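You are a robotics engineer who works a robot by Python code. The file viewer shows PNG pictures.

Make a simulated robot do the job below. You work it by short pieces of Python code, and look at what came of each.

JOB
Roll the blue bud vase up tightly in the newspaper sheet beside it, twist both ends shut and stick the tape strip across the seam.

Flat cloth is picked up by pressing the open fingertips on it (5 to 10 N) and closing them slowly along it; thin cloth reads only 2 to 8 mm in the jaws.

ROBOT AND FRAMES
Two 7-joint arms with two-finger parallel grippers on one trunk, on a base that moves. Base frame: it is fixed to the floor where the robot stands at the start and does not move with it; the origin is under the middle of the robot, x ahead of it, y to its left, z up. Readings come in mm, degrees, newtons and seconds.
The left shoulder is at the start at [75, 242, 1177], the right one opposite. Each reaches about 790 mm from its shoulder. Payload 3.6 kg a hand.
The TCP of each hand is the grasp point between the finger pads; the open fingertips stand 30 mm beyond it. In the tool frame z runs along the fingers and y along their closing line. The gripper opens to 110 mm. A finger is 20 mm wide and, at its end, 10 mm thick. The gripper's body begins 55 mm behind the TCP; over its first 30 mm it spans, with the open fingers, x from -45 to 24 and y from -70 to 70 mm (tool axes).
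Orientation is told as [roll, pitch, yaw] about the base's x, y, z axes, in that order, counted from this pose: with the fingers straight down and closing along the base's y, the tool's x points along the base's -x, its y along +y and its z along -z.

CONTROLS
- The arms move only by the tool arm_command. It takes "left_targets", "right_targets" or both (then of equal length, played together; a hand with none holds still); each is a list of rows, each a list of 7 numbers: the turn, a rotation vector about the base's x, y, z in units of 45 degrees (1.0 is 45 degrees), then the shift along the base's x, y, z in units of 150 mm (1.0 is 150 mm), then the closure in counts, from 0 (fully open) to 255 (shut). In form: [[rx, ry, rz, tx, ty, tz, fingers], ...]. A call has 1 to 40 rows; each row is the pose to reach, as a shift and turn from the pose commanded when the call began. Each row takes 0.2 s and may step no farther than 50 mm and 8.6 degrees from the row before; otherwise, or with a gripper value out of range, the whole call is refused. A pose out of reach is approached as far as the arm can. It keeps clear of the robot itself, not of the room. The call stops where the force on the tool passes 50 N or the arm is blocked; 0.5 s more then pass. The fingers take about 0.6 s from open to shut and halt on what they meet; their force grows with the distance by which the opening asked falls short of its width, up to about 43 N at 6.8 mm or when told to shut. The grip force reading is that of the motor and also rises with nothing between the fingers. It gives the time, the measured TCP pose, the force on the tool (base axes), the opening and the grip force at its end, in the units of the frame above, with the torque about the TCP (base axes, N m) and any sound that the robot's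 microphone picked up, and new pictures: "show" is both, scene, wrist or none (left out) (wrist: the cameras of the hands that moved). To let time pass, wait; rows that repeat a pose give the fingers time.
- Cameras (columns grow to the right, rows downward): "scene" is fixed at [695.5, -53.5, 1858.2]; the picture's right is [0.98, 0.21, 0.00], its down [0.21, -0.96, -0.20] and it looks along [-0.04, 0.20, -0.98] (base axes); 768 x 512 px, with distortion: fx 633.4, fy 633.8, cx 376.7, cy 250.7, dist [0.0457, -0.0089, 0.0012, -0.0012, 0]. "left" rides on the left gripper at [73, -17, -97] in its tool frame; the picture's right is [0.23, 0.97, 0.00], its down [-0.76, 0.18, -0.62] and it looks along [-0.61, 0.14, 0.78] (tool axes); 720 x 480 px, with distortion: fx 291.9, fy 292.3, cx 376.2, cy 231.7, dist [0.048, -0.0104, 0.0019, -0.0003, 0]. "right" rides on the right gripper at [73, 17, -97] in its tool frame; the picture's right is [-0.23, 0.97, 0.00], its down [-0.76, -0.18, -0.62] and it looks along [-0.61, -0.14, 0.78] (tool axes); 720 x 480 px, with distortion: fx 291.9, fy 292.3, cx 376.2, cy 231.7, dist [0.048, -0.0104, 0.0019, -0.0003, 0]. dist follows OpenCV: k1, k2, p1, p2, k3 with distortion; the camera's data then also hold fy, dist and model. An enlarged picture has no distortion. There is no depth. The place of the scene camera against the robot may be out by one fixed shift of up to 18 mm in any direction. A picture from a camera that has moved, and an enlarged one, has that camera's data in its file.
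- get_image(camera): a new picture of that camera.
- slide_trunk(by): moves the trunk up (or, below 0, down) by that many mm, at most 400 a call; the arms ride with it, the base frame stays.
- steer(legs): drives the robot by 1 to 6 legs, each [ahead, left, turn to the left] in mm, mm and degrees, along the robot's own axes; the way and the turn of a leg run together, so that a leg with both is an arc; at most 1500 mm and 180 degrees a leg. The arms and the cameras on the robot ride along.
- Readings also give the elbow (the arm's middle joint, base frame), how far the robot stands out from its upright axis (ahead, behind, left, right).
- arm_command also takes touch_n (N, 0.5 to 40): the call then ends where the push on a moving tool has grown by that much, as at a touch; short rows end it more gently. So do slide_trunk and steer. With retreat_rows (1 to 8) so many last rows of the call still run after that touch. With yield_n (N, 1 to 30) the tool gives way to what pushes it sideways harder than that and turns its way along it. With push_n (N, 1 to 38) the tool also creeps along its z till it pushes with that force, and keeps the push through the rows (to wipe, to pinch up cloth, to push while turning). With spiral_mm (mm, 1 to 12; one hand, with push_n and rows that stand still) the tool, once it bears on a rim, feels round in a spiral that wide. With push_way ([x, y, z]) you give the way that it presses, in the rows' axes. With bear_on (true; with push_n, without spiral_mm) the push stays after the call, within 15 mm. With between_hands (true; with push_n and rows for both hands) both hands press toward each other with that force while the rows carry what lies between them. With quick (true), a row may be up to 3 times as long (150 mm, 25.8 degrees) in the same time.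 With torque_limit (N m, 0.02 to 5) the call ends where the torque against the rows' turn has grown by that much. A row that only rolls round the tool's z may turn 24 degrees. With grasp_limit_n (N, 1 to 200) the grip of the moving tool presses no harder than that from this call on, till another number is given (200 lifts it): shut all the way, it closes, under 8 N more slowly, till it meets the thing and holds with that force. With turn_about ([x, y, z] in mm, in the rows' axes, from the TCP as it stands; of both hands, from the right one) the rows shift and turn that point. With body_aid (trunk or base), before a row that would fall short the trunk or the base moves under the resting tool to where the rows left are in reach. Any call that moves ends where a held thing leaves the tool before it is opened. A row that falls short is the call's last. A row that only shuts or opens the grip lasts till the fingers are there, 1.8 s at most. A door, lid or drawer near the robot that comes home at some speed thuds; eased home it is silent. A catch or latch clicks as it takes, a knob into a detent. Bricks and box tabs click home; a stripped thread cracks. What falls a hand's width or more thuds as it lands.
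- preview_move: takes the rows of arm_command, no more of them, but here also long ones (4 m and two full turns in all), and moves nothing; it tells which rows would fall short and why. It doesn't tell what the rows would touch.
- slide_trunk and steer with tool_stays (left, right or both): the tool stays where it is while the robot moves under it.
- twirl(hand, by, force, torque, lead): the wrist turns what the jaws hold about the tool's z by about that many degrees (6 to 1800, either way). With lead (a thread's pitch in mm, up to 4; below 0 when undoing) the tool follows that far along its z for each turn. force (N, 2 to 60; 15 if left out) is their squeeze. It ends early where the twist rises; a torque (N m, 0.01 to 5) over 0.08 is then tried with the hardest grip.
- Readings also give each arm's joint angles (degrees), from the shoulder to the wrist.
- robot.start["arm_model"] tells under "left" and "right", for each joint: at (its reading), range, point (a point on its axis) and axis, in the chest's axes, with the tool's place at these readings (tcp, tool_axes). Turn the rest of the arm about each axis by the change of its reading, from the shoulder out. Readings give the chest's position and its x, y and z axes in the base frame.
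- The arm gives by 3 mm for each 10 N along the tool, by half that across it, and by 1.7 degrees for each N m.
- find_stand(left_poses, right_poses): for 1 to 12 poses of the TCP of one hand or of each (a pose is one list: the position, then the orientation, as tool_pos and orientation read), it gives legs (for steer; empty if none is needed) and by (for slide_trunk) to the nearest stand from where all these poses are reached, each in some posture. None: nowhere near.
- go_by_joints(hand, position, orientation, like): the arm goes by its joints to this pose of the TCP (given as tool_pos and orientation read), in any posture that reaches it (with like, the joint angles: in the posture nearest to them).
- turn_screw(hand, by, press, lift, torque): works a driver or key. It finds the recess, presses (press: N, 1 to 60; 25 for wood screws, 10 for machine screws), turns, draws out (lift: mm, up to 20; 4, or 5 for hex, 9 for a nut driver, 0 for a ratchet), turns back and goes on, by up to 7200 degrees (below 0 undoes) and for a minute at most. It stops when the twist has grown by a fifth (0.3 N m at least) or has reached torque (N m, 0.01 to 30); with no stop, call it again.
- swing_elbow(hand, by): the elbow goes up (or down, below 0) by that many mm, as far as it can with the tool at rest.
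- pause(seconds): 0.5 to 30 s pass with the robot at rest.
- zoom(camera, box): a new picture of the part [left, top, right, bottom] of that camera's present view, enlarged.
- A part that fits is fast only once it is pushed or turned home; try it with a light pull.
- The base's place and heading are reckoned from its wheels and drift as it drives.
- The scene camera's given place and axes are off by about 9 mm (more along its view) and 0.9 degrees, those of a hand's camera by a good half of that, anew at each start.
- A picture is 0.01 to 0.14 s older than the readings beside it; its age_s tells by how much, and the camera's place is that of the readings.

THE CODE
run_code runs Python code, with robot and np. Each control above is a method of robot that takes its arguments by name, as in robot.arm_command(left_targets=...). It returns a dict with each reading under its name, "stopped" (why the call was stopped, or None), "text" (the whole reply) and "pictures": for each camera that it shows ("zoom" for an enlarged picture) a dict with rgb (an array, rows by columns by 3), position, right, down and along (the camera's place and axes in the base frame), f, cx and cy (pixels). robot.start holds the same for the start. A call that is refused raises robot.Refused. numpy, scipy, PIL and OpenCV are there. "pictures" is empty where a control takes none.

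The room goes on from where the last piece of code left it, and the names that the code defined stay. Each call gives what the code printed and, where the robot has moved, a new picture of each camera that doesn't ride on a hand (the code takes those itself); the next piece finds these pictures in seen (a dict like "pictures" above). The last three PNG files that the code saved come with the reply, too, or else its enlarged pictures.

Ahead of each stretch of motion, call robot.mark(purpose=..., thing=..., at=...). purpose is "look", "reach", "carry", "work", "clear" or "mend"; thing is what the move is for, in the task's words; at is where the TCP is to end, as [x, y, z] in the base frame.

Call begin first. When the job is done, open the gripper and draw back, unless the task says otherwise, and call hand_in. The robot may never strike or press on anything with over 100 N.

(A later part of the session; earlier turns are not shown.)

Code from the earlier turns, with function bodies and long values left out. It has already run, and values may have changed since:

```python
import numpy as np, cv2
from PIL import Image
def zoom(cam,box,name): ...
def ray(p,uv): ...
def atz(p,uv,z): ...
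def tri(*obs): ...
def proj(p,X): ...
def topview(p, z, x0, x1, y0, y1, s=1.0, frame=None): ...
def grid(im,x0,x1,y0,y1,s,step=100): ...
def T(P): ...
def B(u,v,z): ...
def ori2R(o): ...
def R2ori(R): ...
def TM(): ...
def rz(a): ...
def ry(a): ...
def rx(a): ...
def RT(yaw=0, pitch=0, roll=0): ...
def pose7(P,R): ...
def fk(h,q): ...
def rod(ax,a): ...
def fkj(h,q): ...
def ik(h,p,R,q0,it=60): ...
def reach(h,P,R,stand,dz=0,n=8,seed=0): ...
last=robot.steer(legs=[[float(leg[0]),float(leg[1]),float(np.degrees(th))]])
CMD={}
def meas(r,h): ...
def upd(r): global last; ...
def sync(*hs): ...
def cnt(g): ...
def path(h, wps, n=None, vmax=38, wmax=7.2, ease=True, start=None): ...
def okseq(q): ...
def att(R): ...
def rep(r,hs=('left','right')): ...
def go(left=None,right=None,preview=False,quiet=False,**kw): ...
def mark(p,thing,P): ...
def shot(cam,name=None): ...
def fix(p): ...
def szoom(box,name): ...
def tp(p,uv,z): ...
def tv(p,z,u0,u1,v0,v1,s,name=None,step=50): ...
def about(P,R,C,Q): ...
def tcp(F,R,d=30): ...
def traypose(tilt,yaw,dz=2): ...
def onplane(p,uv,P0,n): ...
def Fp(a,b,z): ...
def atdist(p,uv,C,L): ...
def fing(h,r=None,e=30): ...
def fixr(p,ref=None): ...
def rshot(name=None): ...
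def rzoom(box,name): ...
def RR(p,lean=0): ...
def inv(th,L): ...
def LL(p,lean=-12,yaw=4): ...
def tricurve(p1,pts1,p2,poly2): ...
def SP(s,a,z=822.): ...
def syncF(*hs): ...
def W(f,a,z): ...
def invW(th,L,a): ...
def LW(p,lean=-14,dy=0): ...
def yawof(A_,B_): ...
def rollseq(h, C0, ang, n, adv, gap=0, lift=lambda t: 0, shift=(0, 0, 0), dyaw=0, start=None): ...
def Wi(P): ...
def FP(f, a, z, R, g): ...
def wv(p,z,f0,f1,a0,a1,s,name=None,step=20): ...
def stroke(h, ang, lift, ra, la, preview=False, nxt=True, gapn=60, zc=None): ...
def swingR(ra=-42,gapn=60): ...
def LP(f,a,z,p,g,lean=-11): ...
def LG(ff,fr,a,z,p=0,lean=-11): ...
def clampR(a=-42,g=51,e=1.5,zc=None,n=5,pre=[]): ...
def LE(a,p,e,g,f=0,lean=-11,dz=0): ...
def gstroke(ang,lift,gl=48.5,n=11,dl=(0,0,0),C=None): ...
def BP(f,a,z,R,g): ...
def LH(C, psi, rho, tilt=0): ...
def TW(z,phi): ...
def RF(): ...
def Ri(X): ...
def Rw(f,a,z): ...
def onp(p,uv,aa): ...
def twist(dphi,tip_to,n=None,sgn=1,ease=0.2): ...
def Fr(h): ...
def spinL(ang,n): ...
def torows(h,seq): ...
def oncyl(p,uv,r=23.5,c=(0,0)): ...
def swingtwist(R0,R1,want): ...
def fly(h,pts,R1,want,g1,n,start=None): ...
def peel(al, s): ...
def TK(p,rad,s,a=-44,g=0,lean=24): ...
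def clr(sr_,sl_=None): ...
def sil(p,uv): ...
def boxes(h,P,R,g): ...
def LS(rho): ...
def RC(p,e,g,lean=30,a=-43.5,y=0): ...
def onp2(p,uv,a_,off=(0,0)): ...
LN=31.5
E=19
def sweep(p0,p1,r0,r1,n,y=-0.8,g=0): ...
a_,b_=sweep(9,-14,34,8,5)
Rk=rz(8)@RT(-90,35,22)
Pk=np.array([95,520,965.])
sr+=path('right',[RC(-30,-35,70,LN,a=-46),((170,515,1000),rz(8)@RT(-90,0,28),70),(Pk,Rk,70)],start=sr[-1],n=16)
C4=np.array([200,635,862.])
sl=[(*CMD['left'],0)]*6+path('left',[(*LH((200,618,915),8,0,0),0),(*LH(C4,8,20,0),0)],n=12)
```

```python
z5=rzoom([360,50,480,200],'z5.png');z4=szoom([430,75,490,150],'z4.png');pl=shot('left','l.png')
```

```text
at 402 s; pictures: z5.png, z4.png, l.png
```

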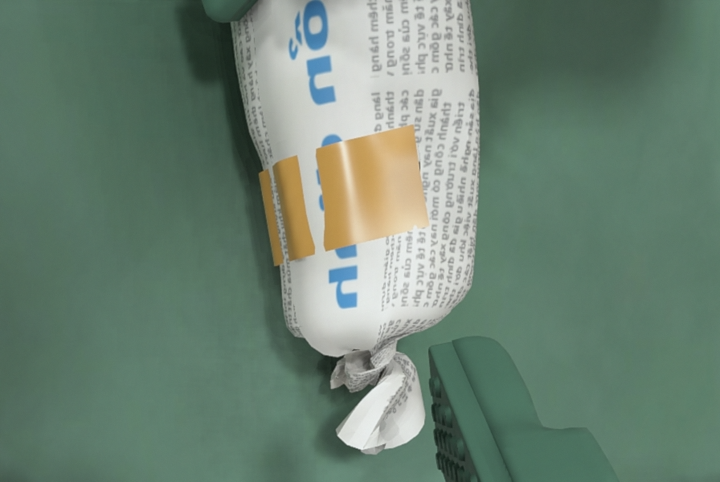

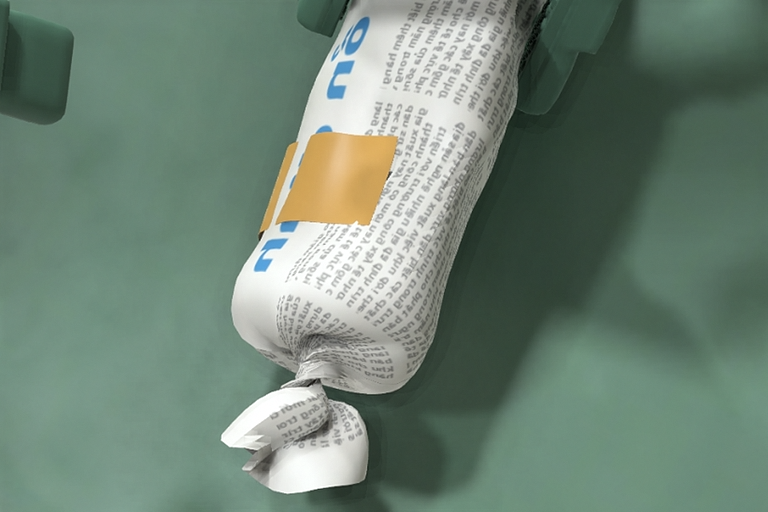

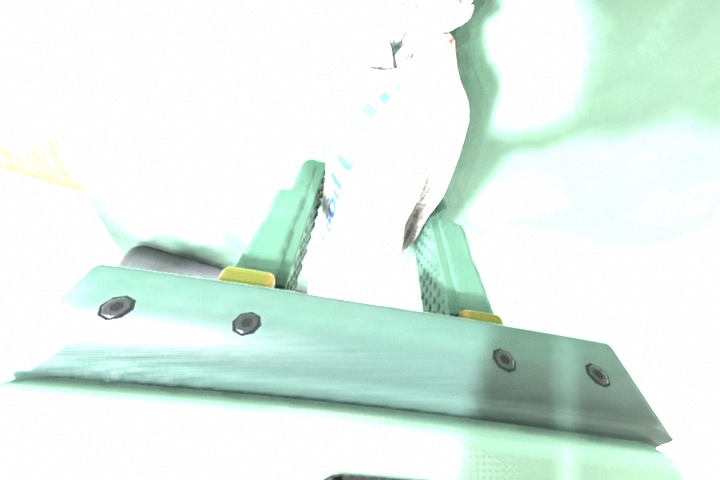

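```python
z5=rzoom([395,140,455,200],'z5.png');z4=szoom([432,118,468,152],'z4.png');z1=zoom('left',[340,0,500,110],'z1.png')
```

```text
at 402 s; pictures: z5.png, z4.png, z1.png
```

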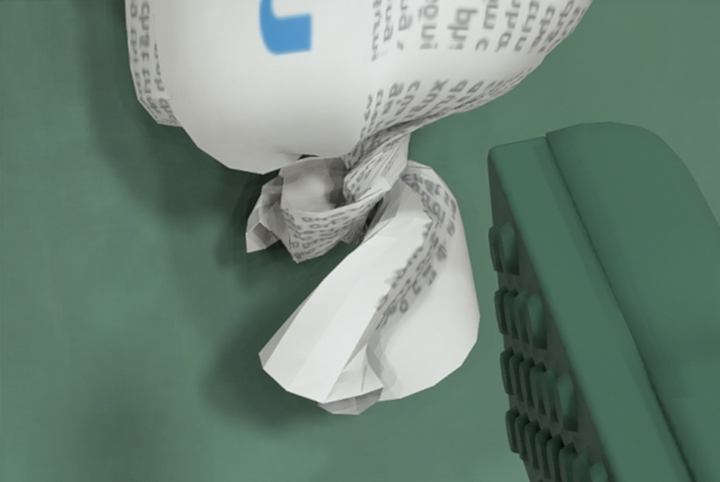

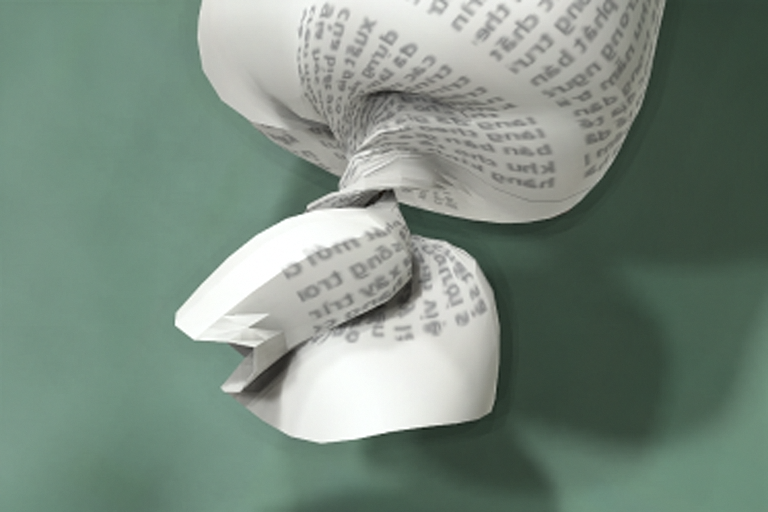

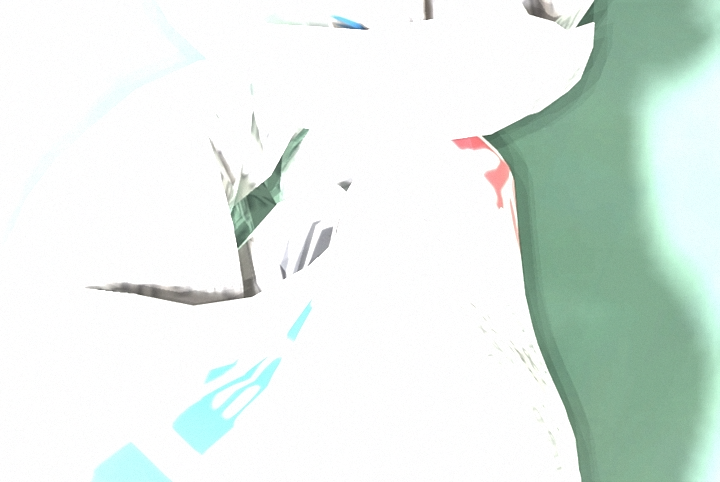

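```python
P,R=CMD['left']
sl=[(P+[0,0,-d],R,0) for d in (5,10,14,16,18,19.5)]
mark('carry','blue bud vase',P+[0,0,-17.5])
r=go(left=sl,touch_n=2.5)
print(RF()[0])
z2=szoom([400,0,530,160],'z2.png');pr=rshot('r.png')
```

```text
t 404.2 stopped: stopped in row 6 (left hand): the force on the tool changed by as much as was asked; the commanded pose now lies on the row's line, as far along as the tool got
left [198.9 650.6 865.2] z[-0.05 -0.21 -0.98] y[ 0.99  0.14 -0.08] F [-0.   0.5 -0.9] M [-0.01 -0.02 -0.03] gap 44.5 gf 18.1 q [81, 18, -89, 78, 109, -88, 3]
  > left joints allow a turn about the tool's z of: [180.0, -200.0]
  > stopped in row 6 (left hand): the force on the tool changed by as much as was asked; the commanded pose now lies on the row's line, as far along as the tool got
[199.35 632.09 846.67]
at 404 s; pictures: scene, z2.png, r.png
```

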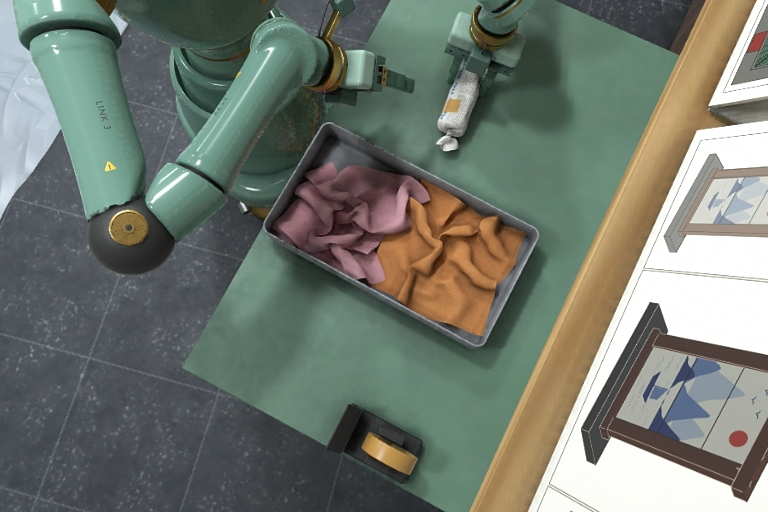

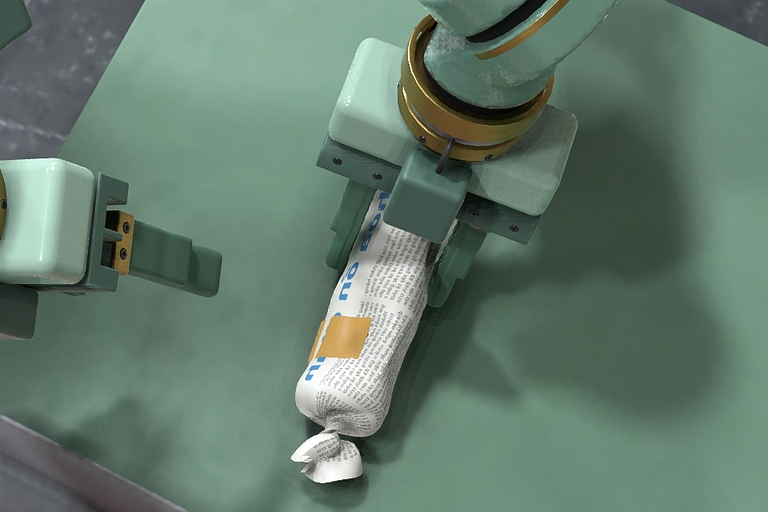

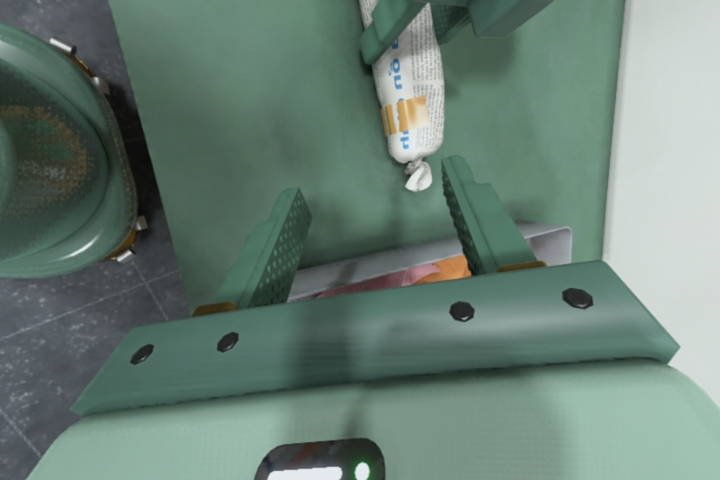

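```python
P,R=CMD['left']
mark('clear','blue bud vase',P)
r=go(left=[(P+[0,0,-1],R,48),(P+[0,0,-1],R,54),(P+[0,0,0],R,62),(P+[0,0,1],R,66)])
z2=szoom([420,40,510,160],'z2.png');z5=rzoom([340,0,480,200],'z5.png')
```

```text
t 405.4 stopped: None
left [198.  649.6 864.9] z[-0.06 -0.21 -0.98] y[ 0.99  0.14 -0.09] F [-0.1  0.2  0.3] M [-0.01  0.01  0.01] gap 66.3 gf 0.2 q [81, 18, -89, 78, 109, -88, 3]
  > left joints allow a turn about the tool's z of: [180.0, -200.0]
at 405 s; pictures: scene, z2.png, z5.png
```

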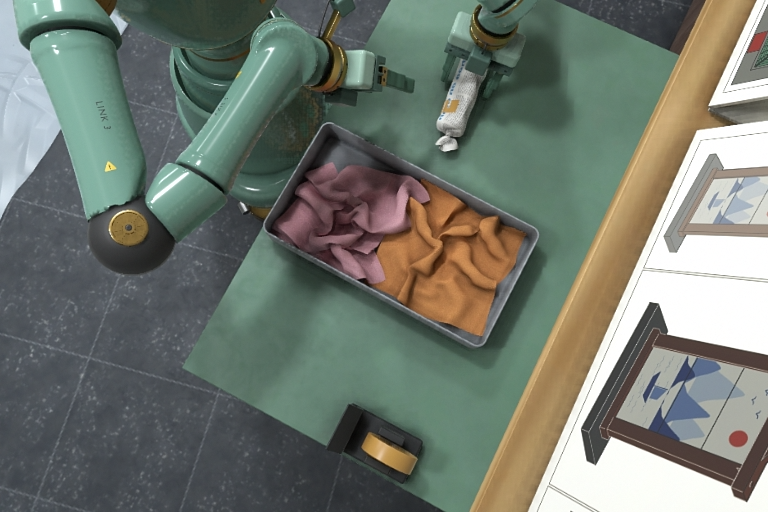

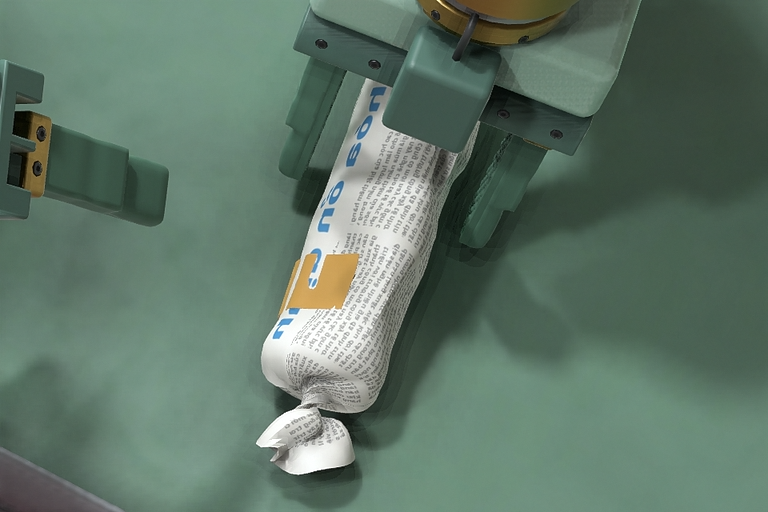

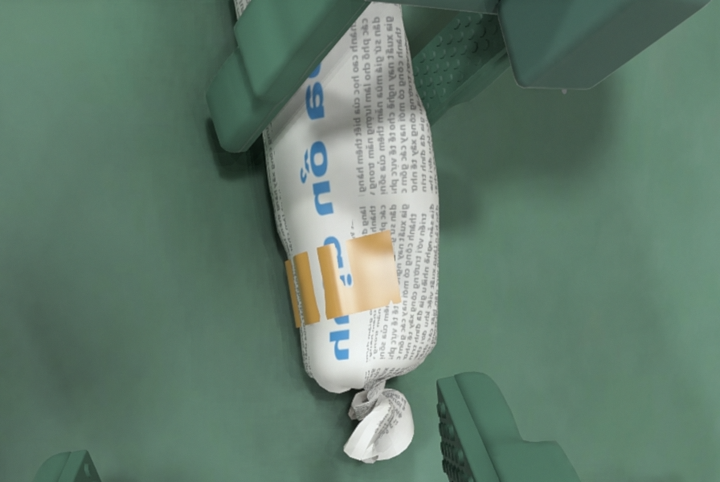

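```python
P,R=CMD['left']
sl=path('left',[(P+[1,8,50],R,75),((165,770,1010),rz(8)@RT(-90,5,-20),90)],n=9)
mark('clear','blue bud vase',sl[-1][0])
if 'every row' in go(left=sl,preview=True)['text']: r=go(left=sl)
r=robot.pause(seconds=3);upd(r)
z2=szoom([415,15,535,160],'z2.png');z4=szoom([455,20,515,85],'z4.png');pr=rshot('r.png')
```

```text
preview: every row is in reach
t 407.8 stopped: None
left [ 164.1  768.8 1008.2] z[ 0.13 -0.33 -0.94] y[0.99 0.14 0.08] F [ 0.1  0.2 -0.2] M [-0.02 -0.04 -0.01] gap 90.3 gf 0.1 q [90, 48, -80, 112, 116, -90, 6]
  > left joints allow a turn about the tool's z of: [190.0, -200.0]
at 411 s; pictures: scene, z2.png, z4.png, r.png
```

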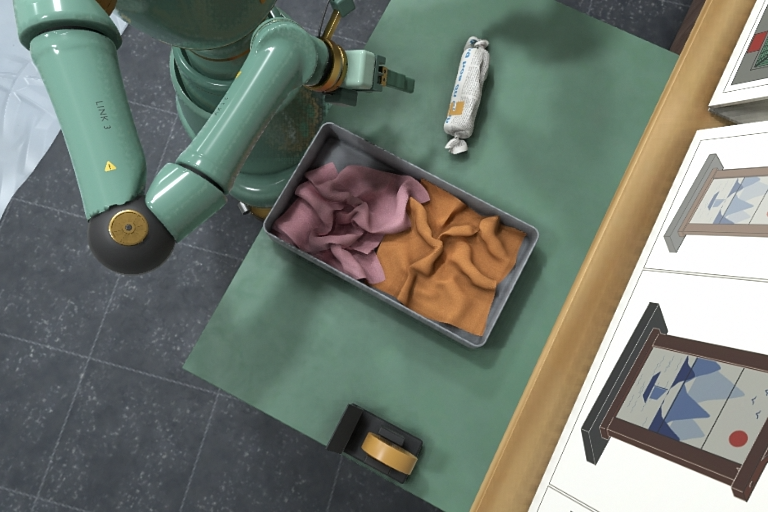

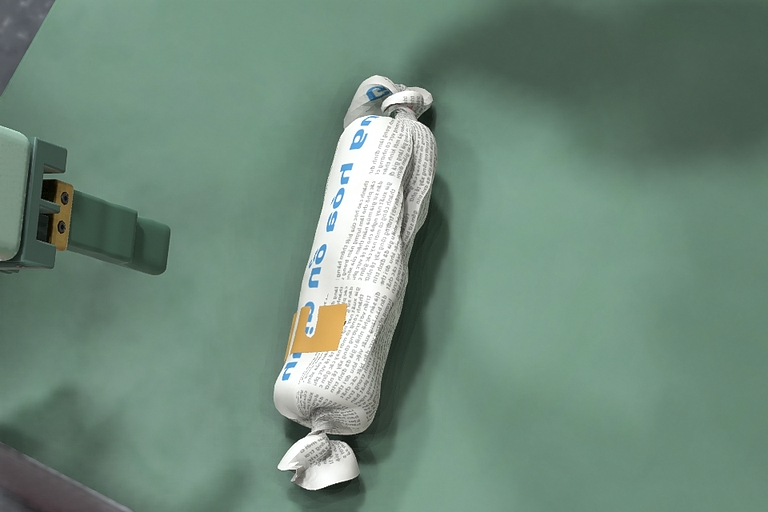

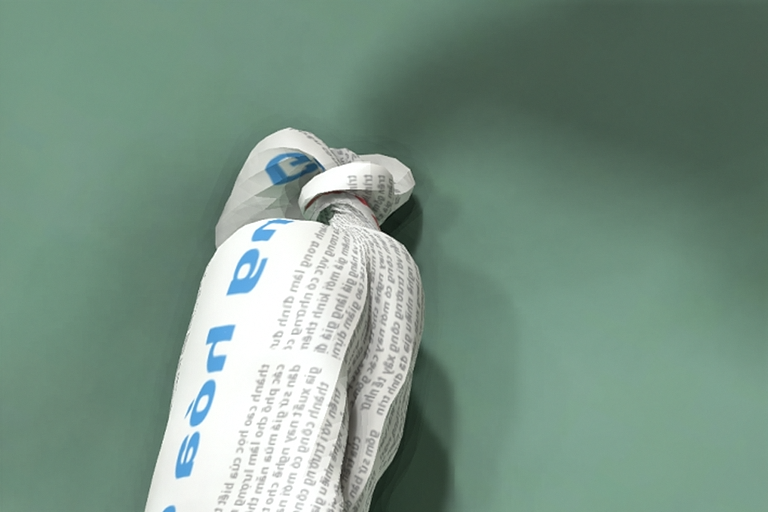

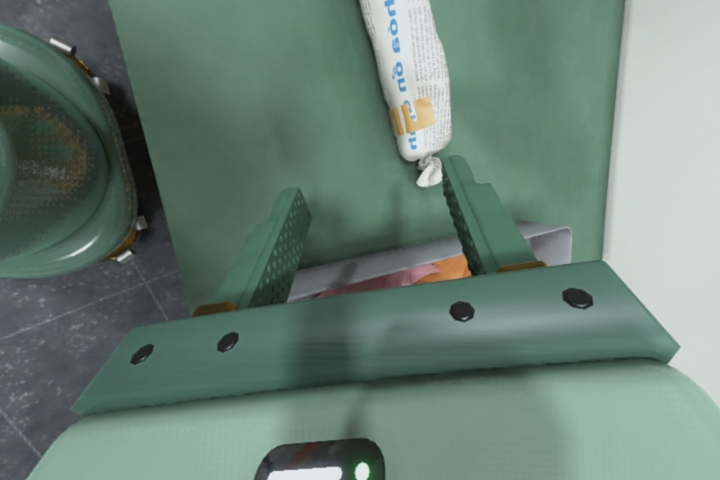

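```python
za=szoom([425,25,515,165],'za.png')
r=robot.pause(seconds=10);upd(r)
zb=szoom([425,25,515,165],'zb.png')
A_=za['rgb'];B_=zb['rgb'];w=A_.shape[1]
Image.fromarray(np.hstack([A_[:,w//4:3*w//4],B_[:,w//4:3*w//4]])).save('cmp.png')
z5=rzoom([370,60,480,200],'z5.png')
def blob(p):
    a=p['rgb'].astype(int);m=(a[...,0]>170)&(a[...,0]-a[...,2]>60)&(a[...,0]>a[...,1]);ys,xs=np.nonzero(m);return tp(p,(xs.mean(),ys.mean()),865),m.sum()
print(blob(za),blob(zb))
```

```text
(array([206. , 586.4, 865. ]), np.int64(2023)) (array([207.8, 586.5, 865. ]), np.int64(1993))
at 421 s; pictures: scene, zb.png, cmp.png, z5.png
```

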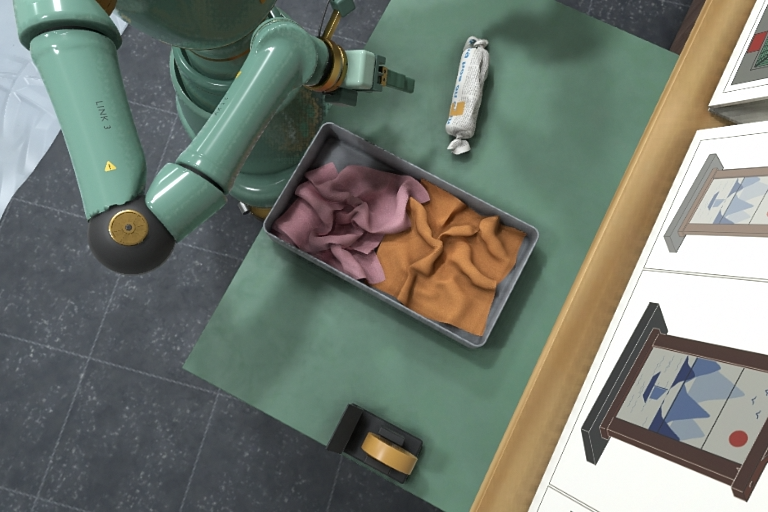

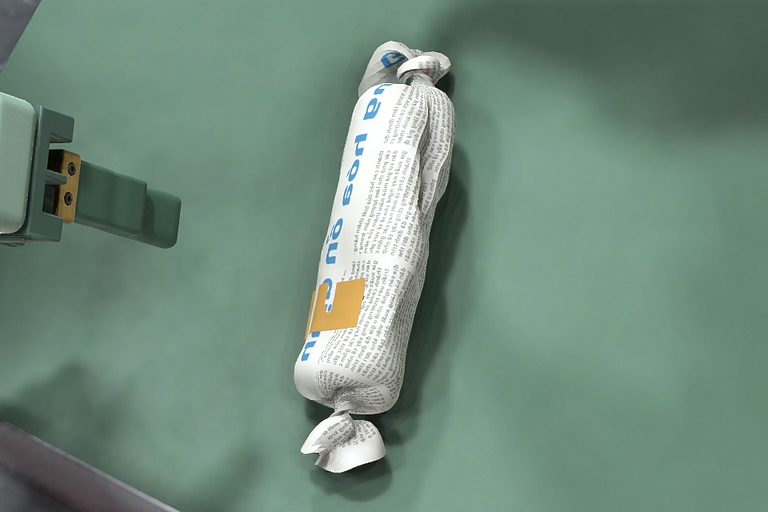

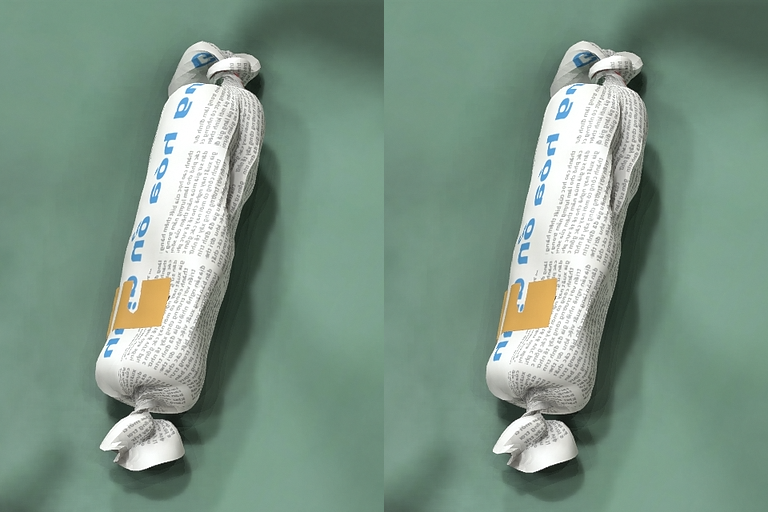

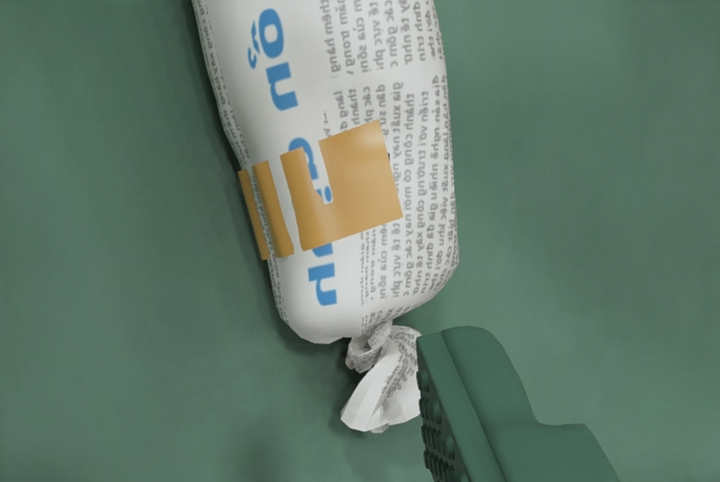

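```python
r=robot.pause(seconds=6);upd(r)
zc=szoom([425,25,515,165],'zc.png');print(blob(zb),blob(zc))
ps=shot('scene')
Image.fromarray(np.vstack([robot.start['pictures']['scene']['rgb'][:, 150:650],ps['rgb'][:,150:650]])).save('cmp.png')
wv(zc,845,-20,130,-170,110,3,'w1.png');rep(last)
```

```text
(array([207.8, 586.5, 865. ]), np.int64(1993)) (array([207.9, 586.5, 865. ]), np.int64(1991))
t 427.1 stopped: None
left [ 164.1  768.9 1008.1] z[ 0.12 -0.33 -0.94] y[0.99 0.14 0.08] F [-1.  -0.5  0. ] M [-0.02 -0.01  0.  ] gap 90.3 gf 0.0 q [90, 48, -80, 111, 116, -90, 6]
right [ 94.7 520.8 967.6] z[ 0.47  0.45 -0.76] y[0.81 0.12 0.57] F [0.5 0.  0.3] M [ 0.01 -0.02 -0.02] gap 69.8 gf 0.0 q [88, 51, -97, 140, -158, 70, -24]
at 427 s; pictures: scene, zc.png, cmp.png, w1.png
```

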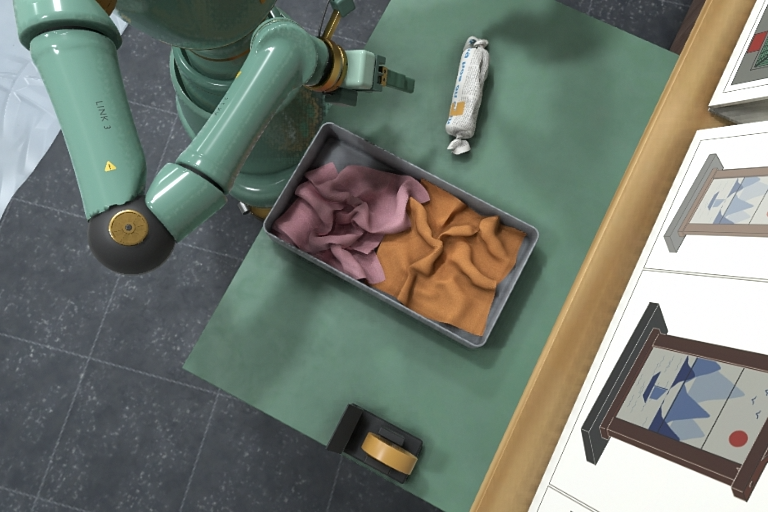

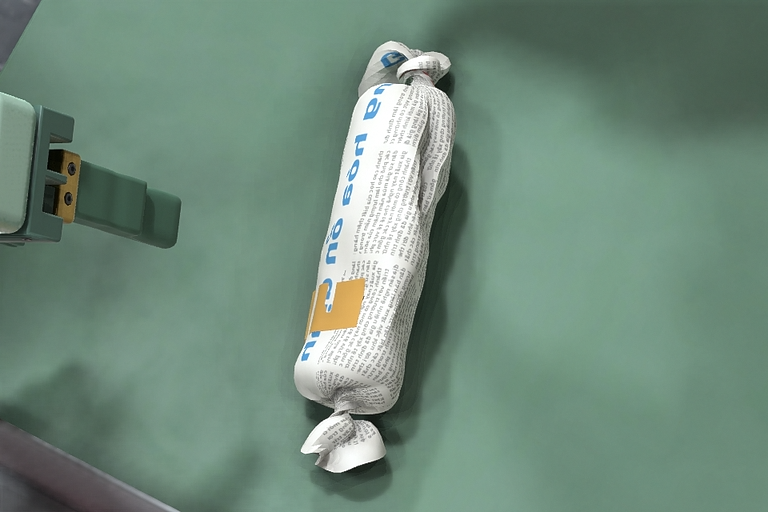

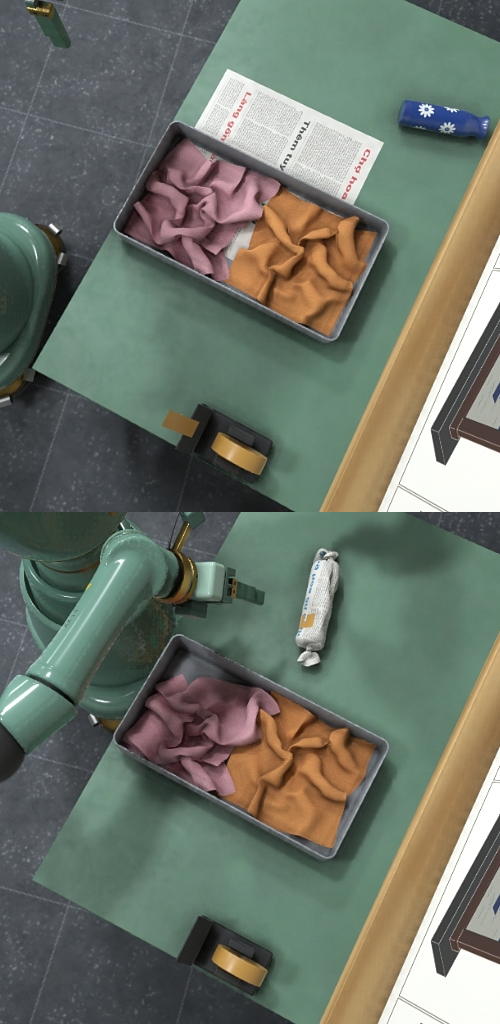

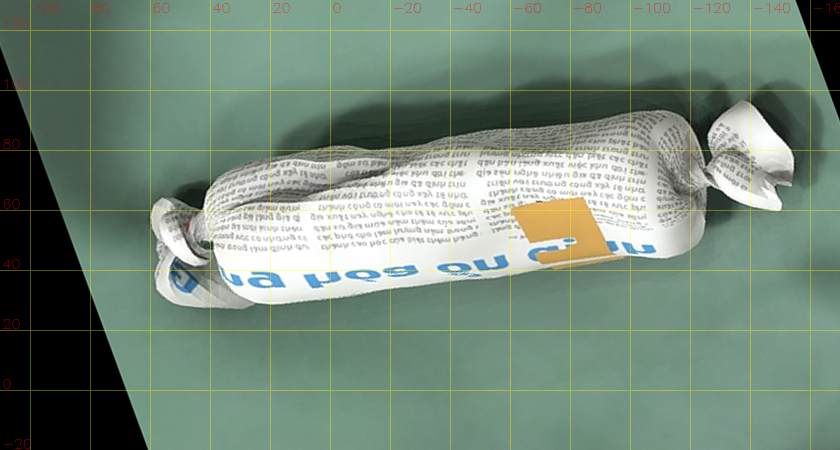

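Request:
hand_in()

```text
Handed in.
```

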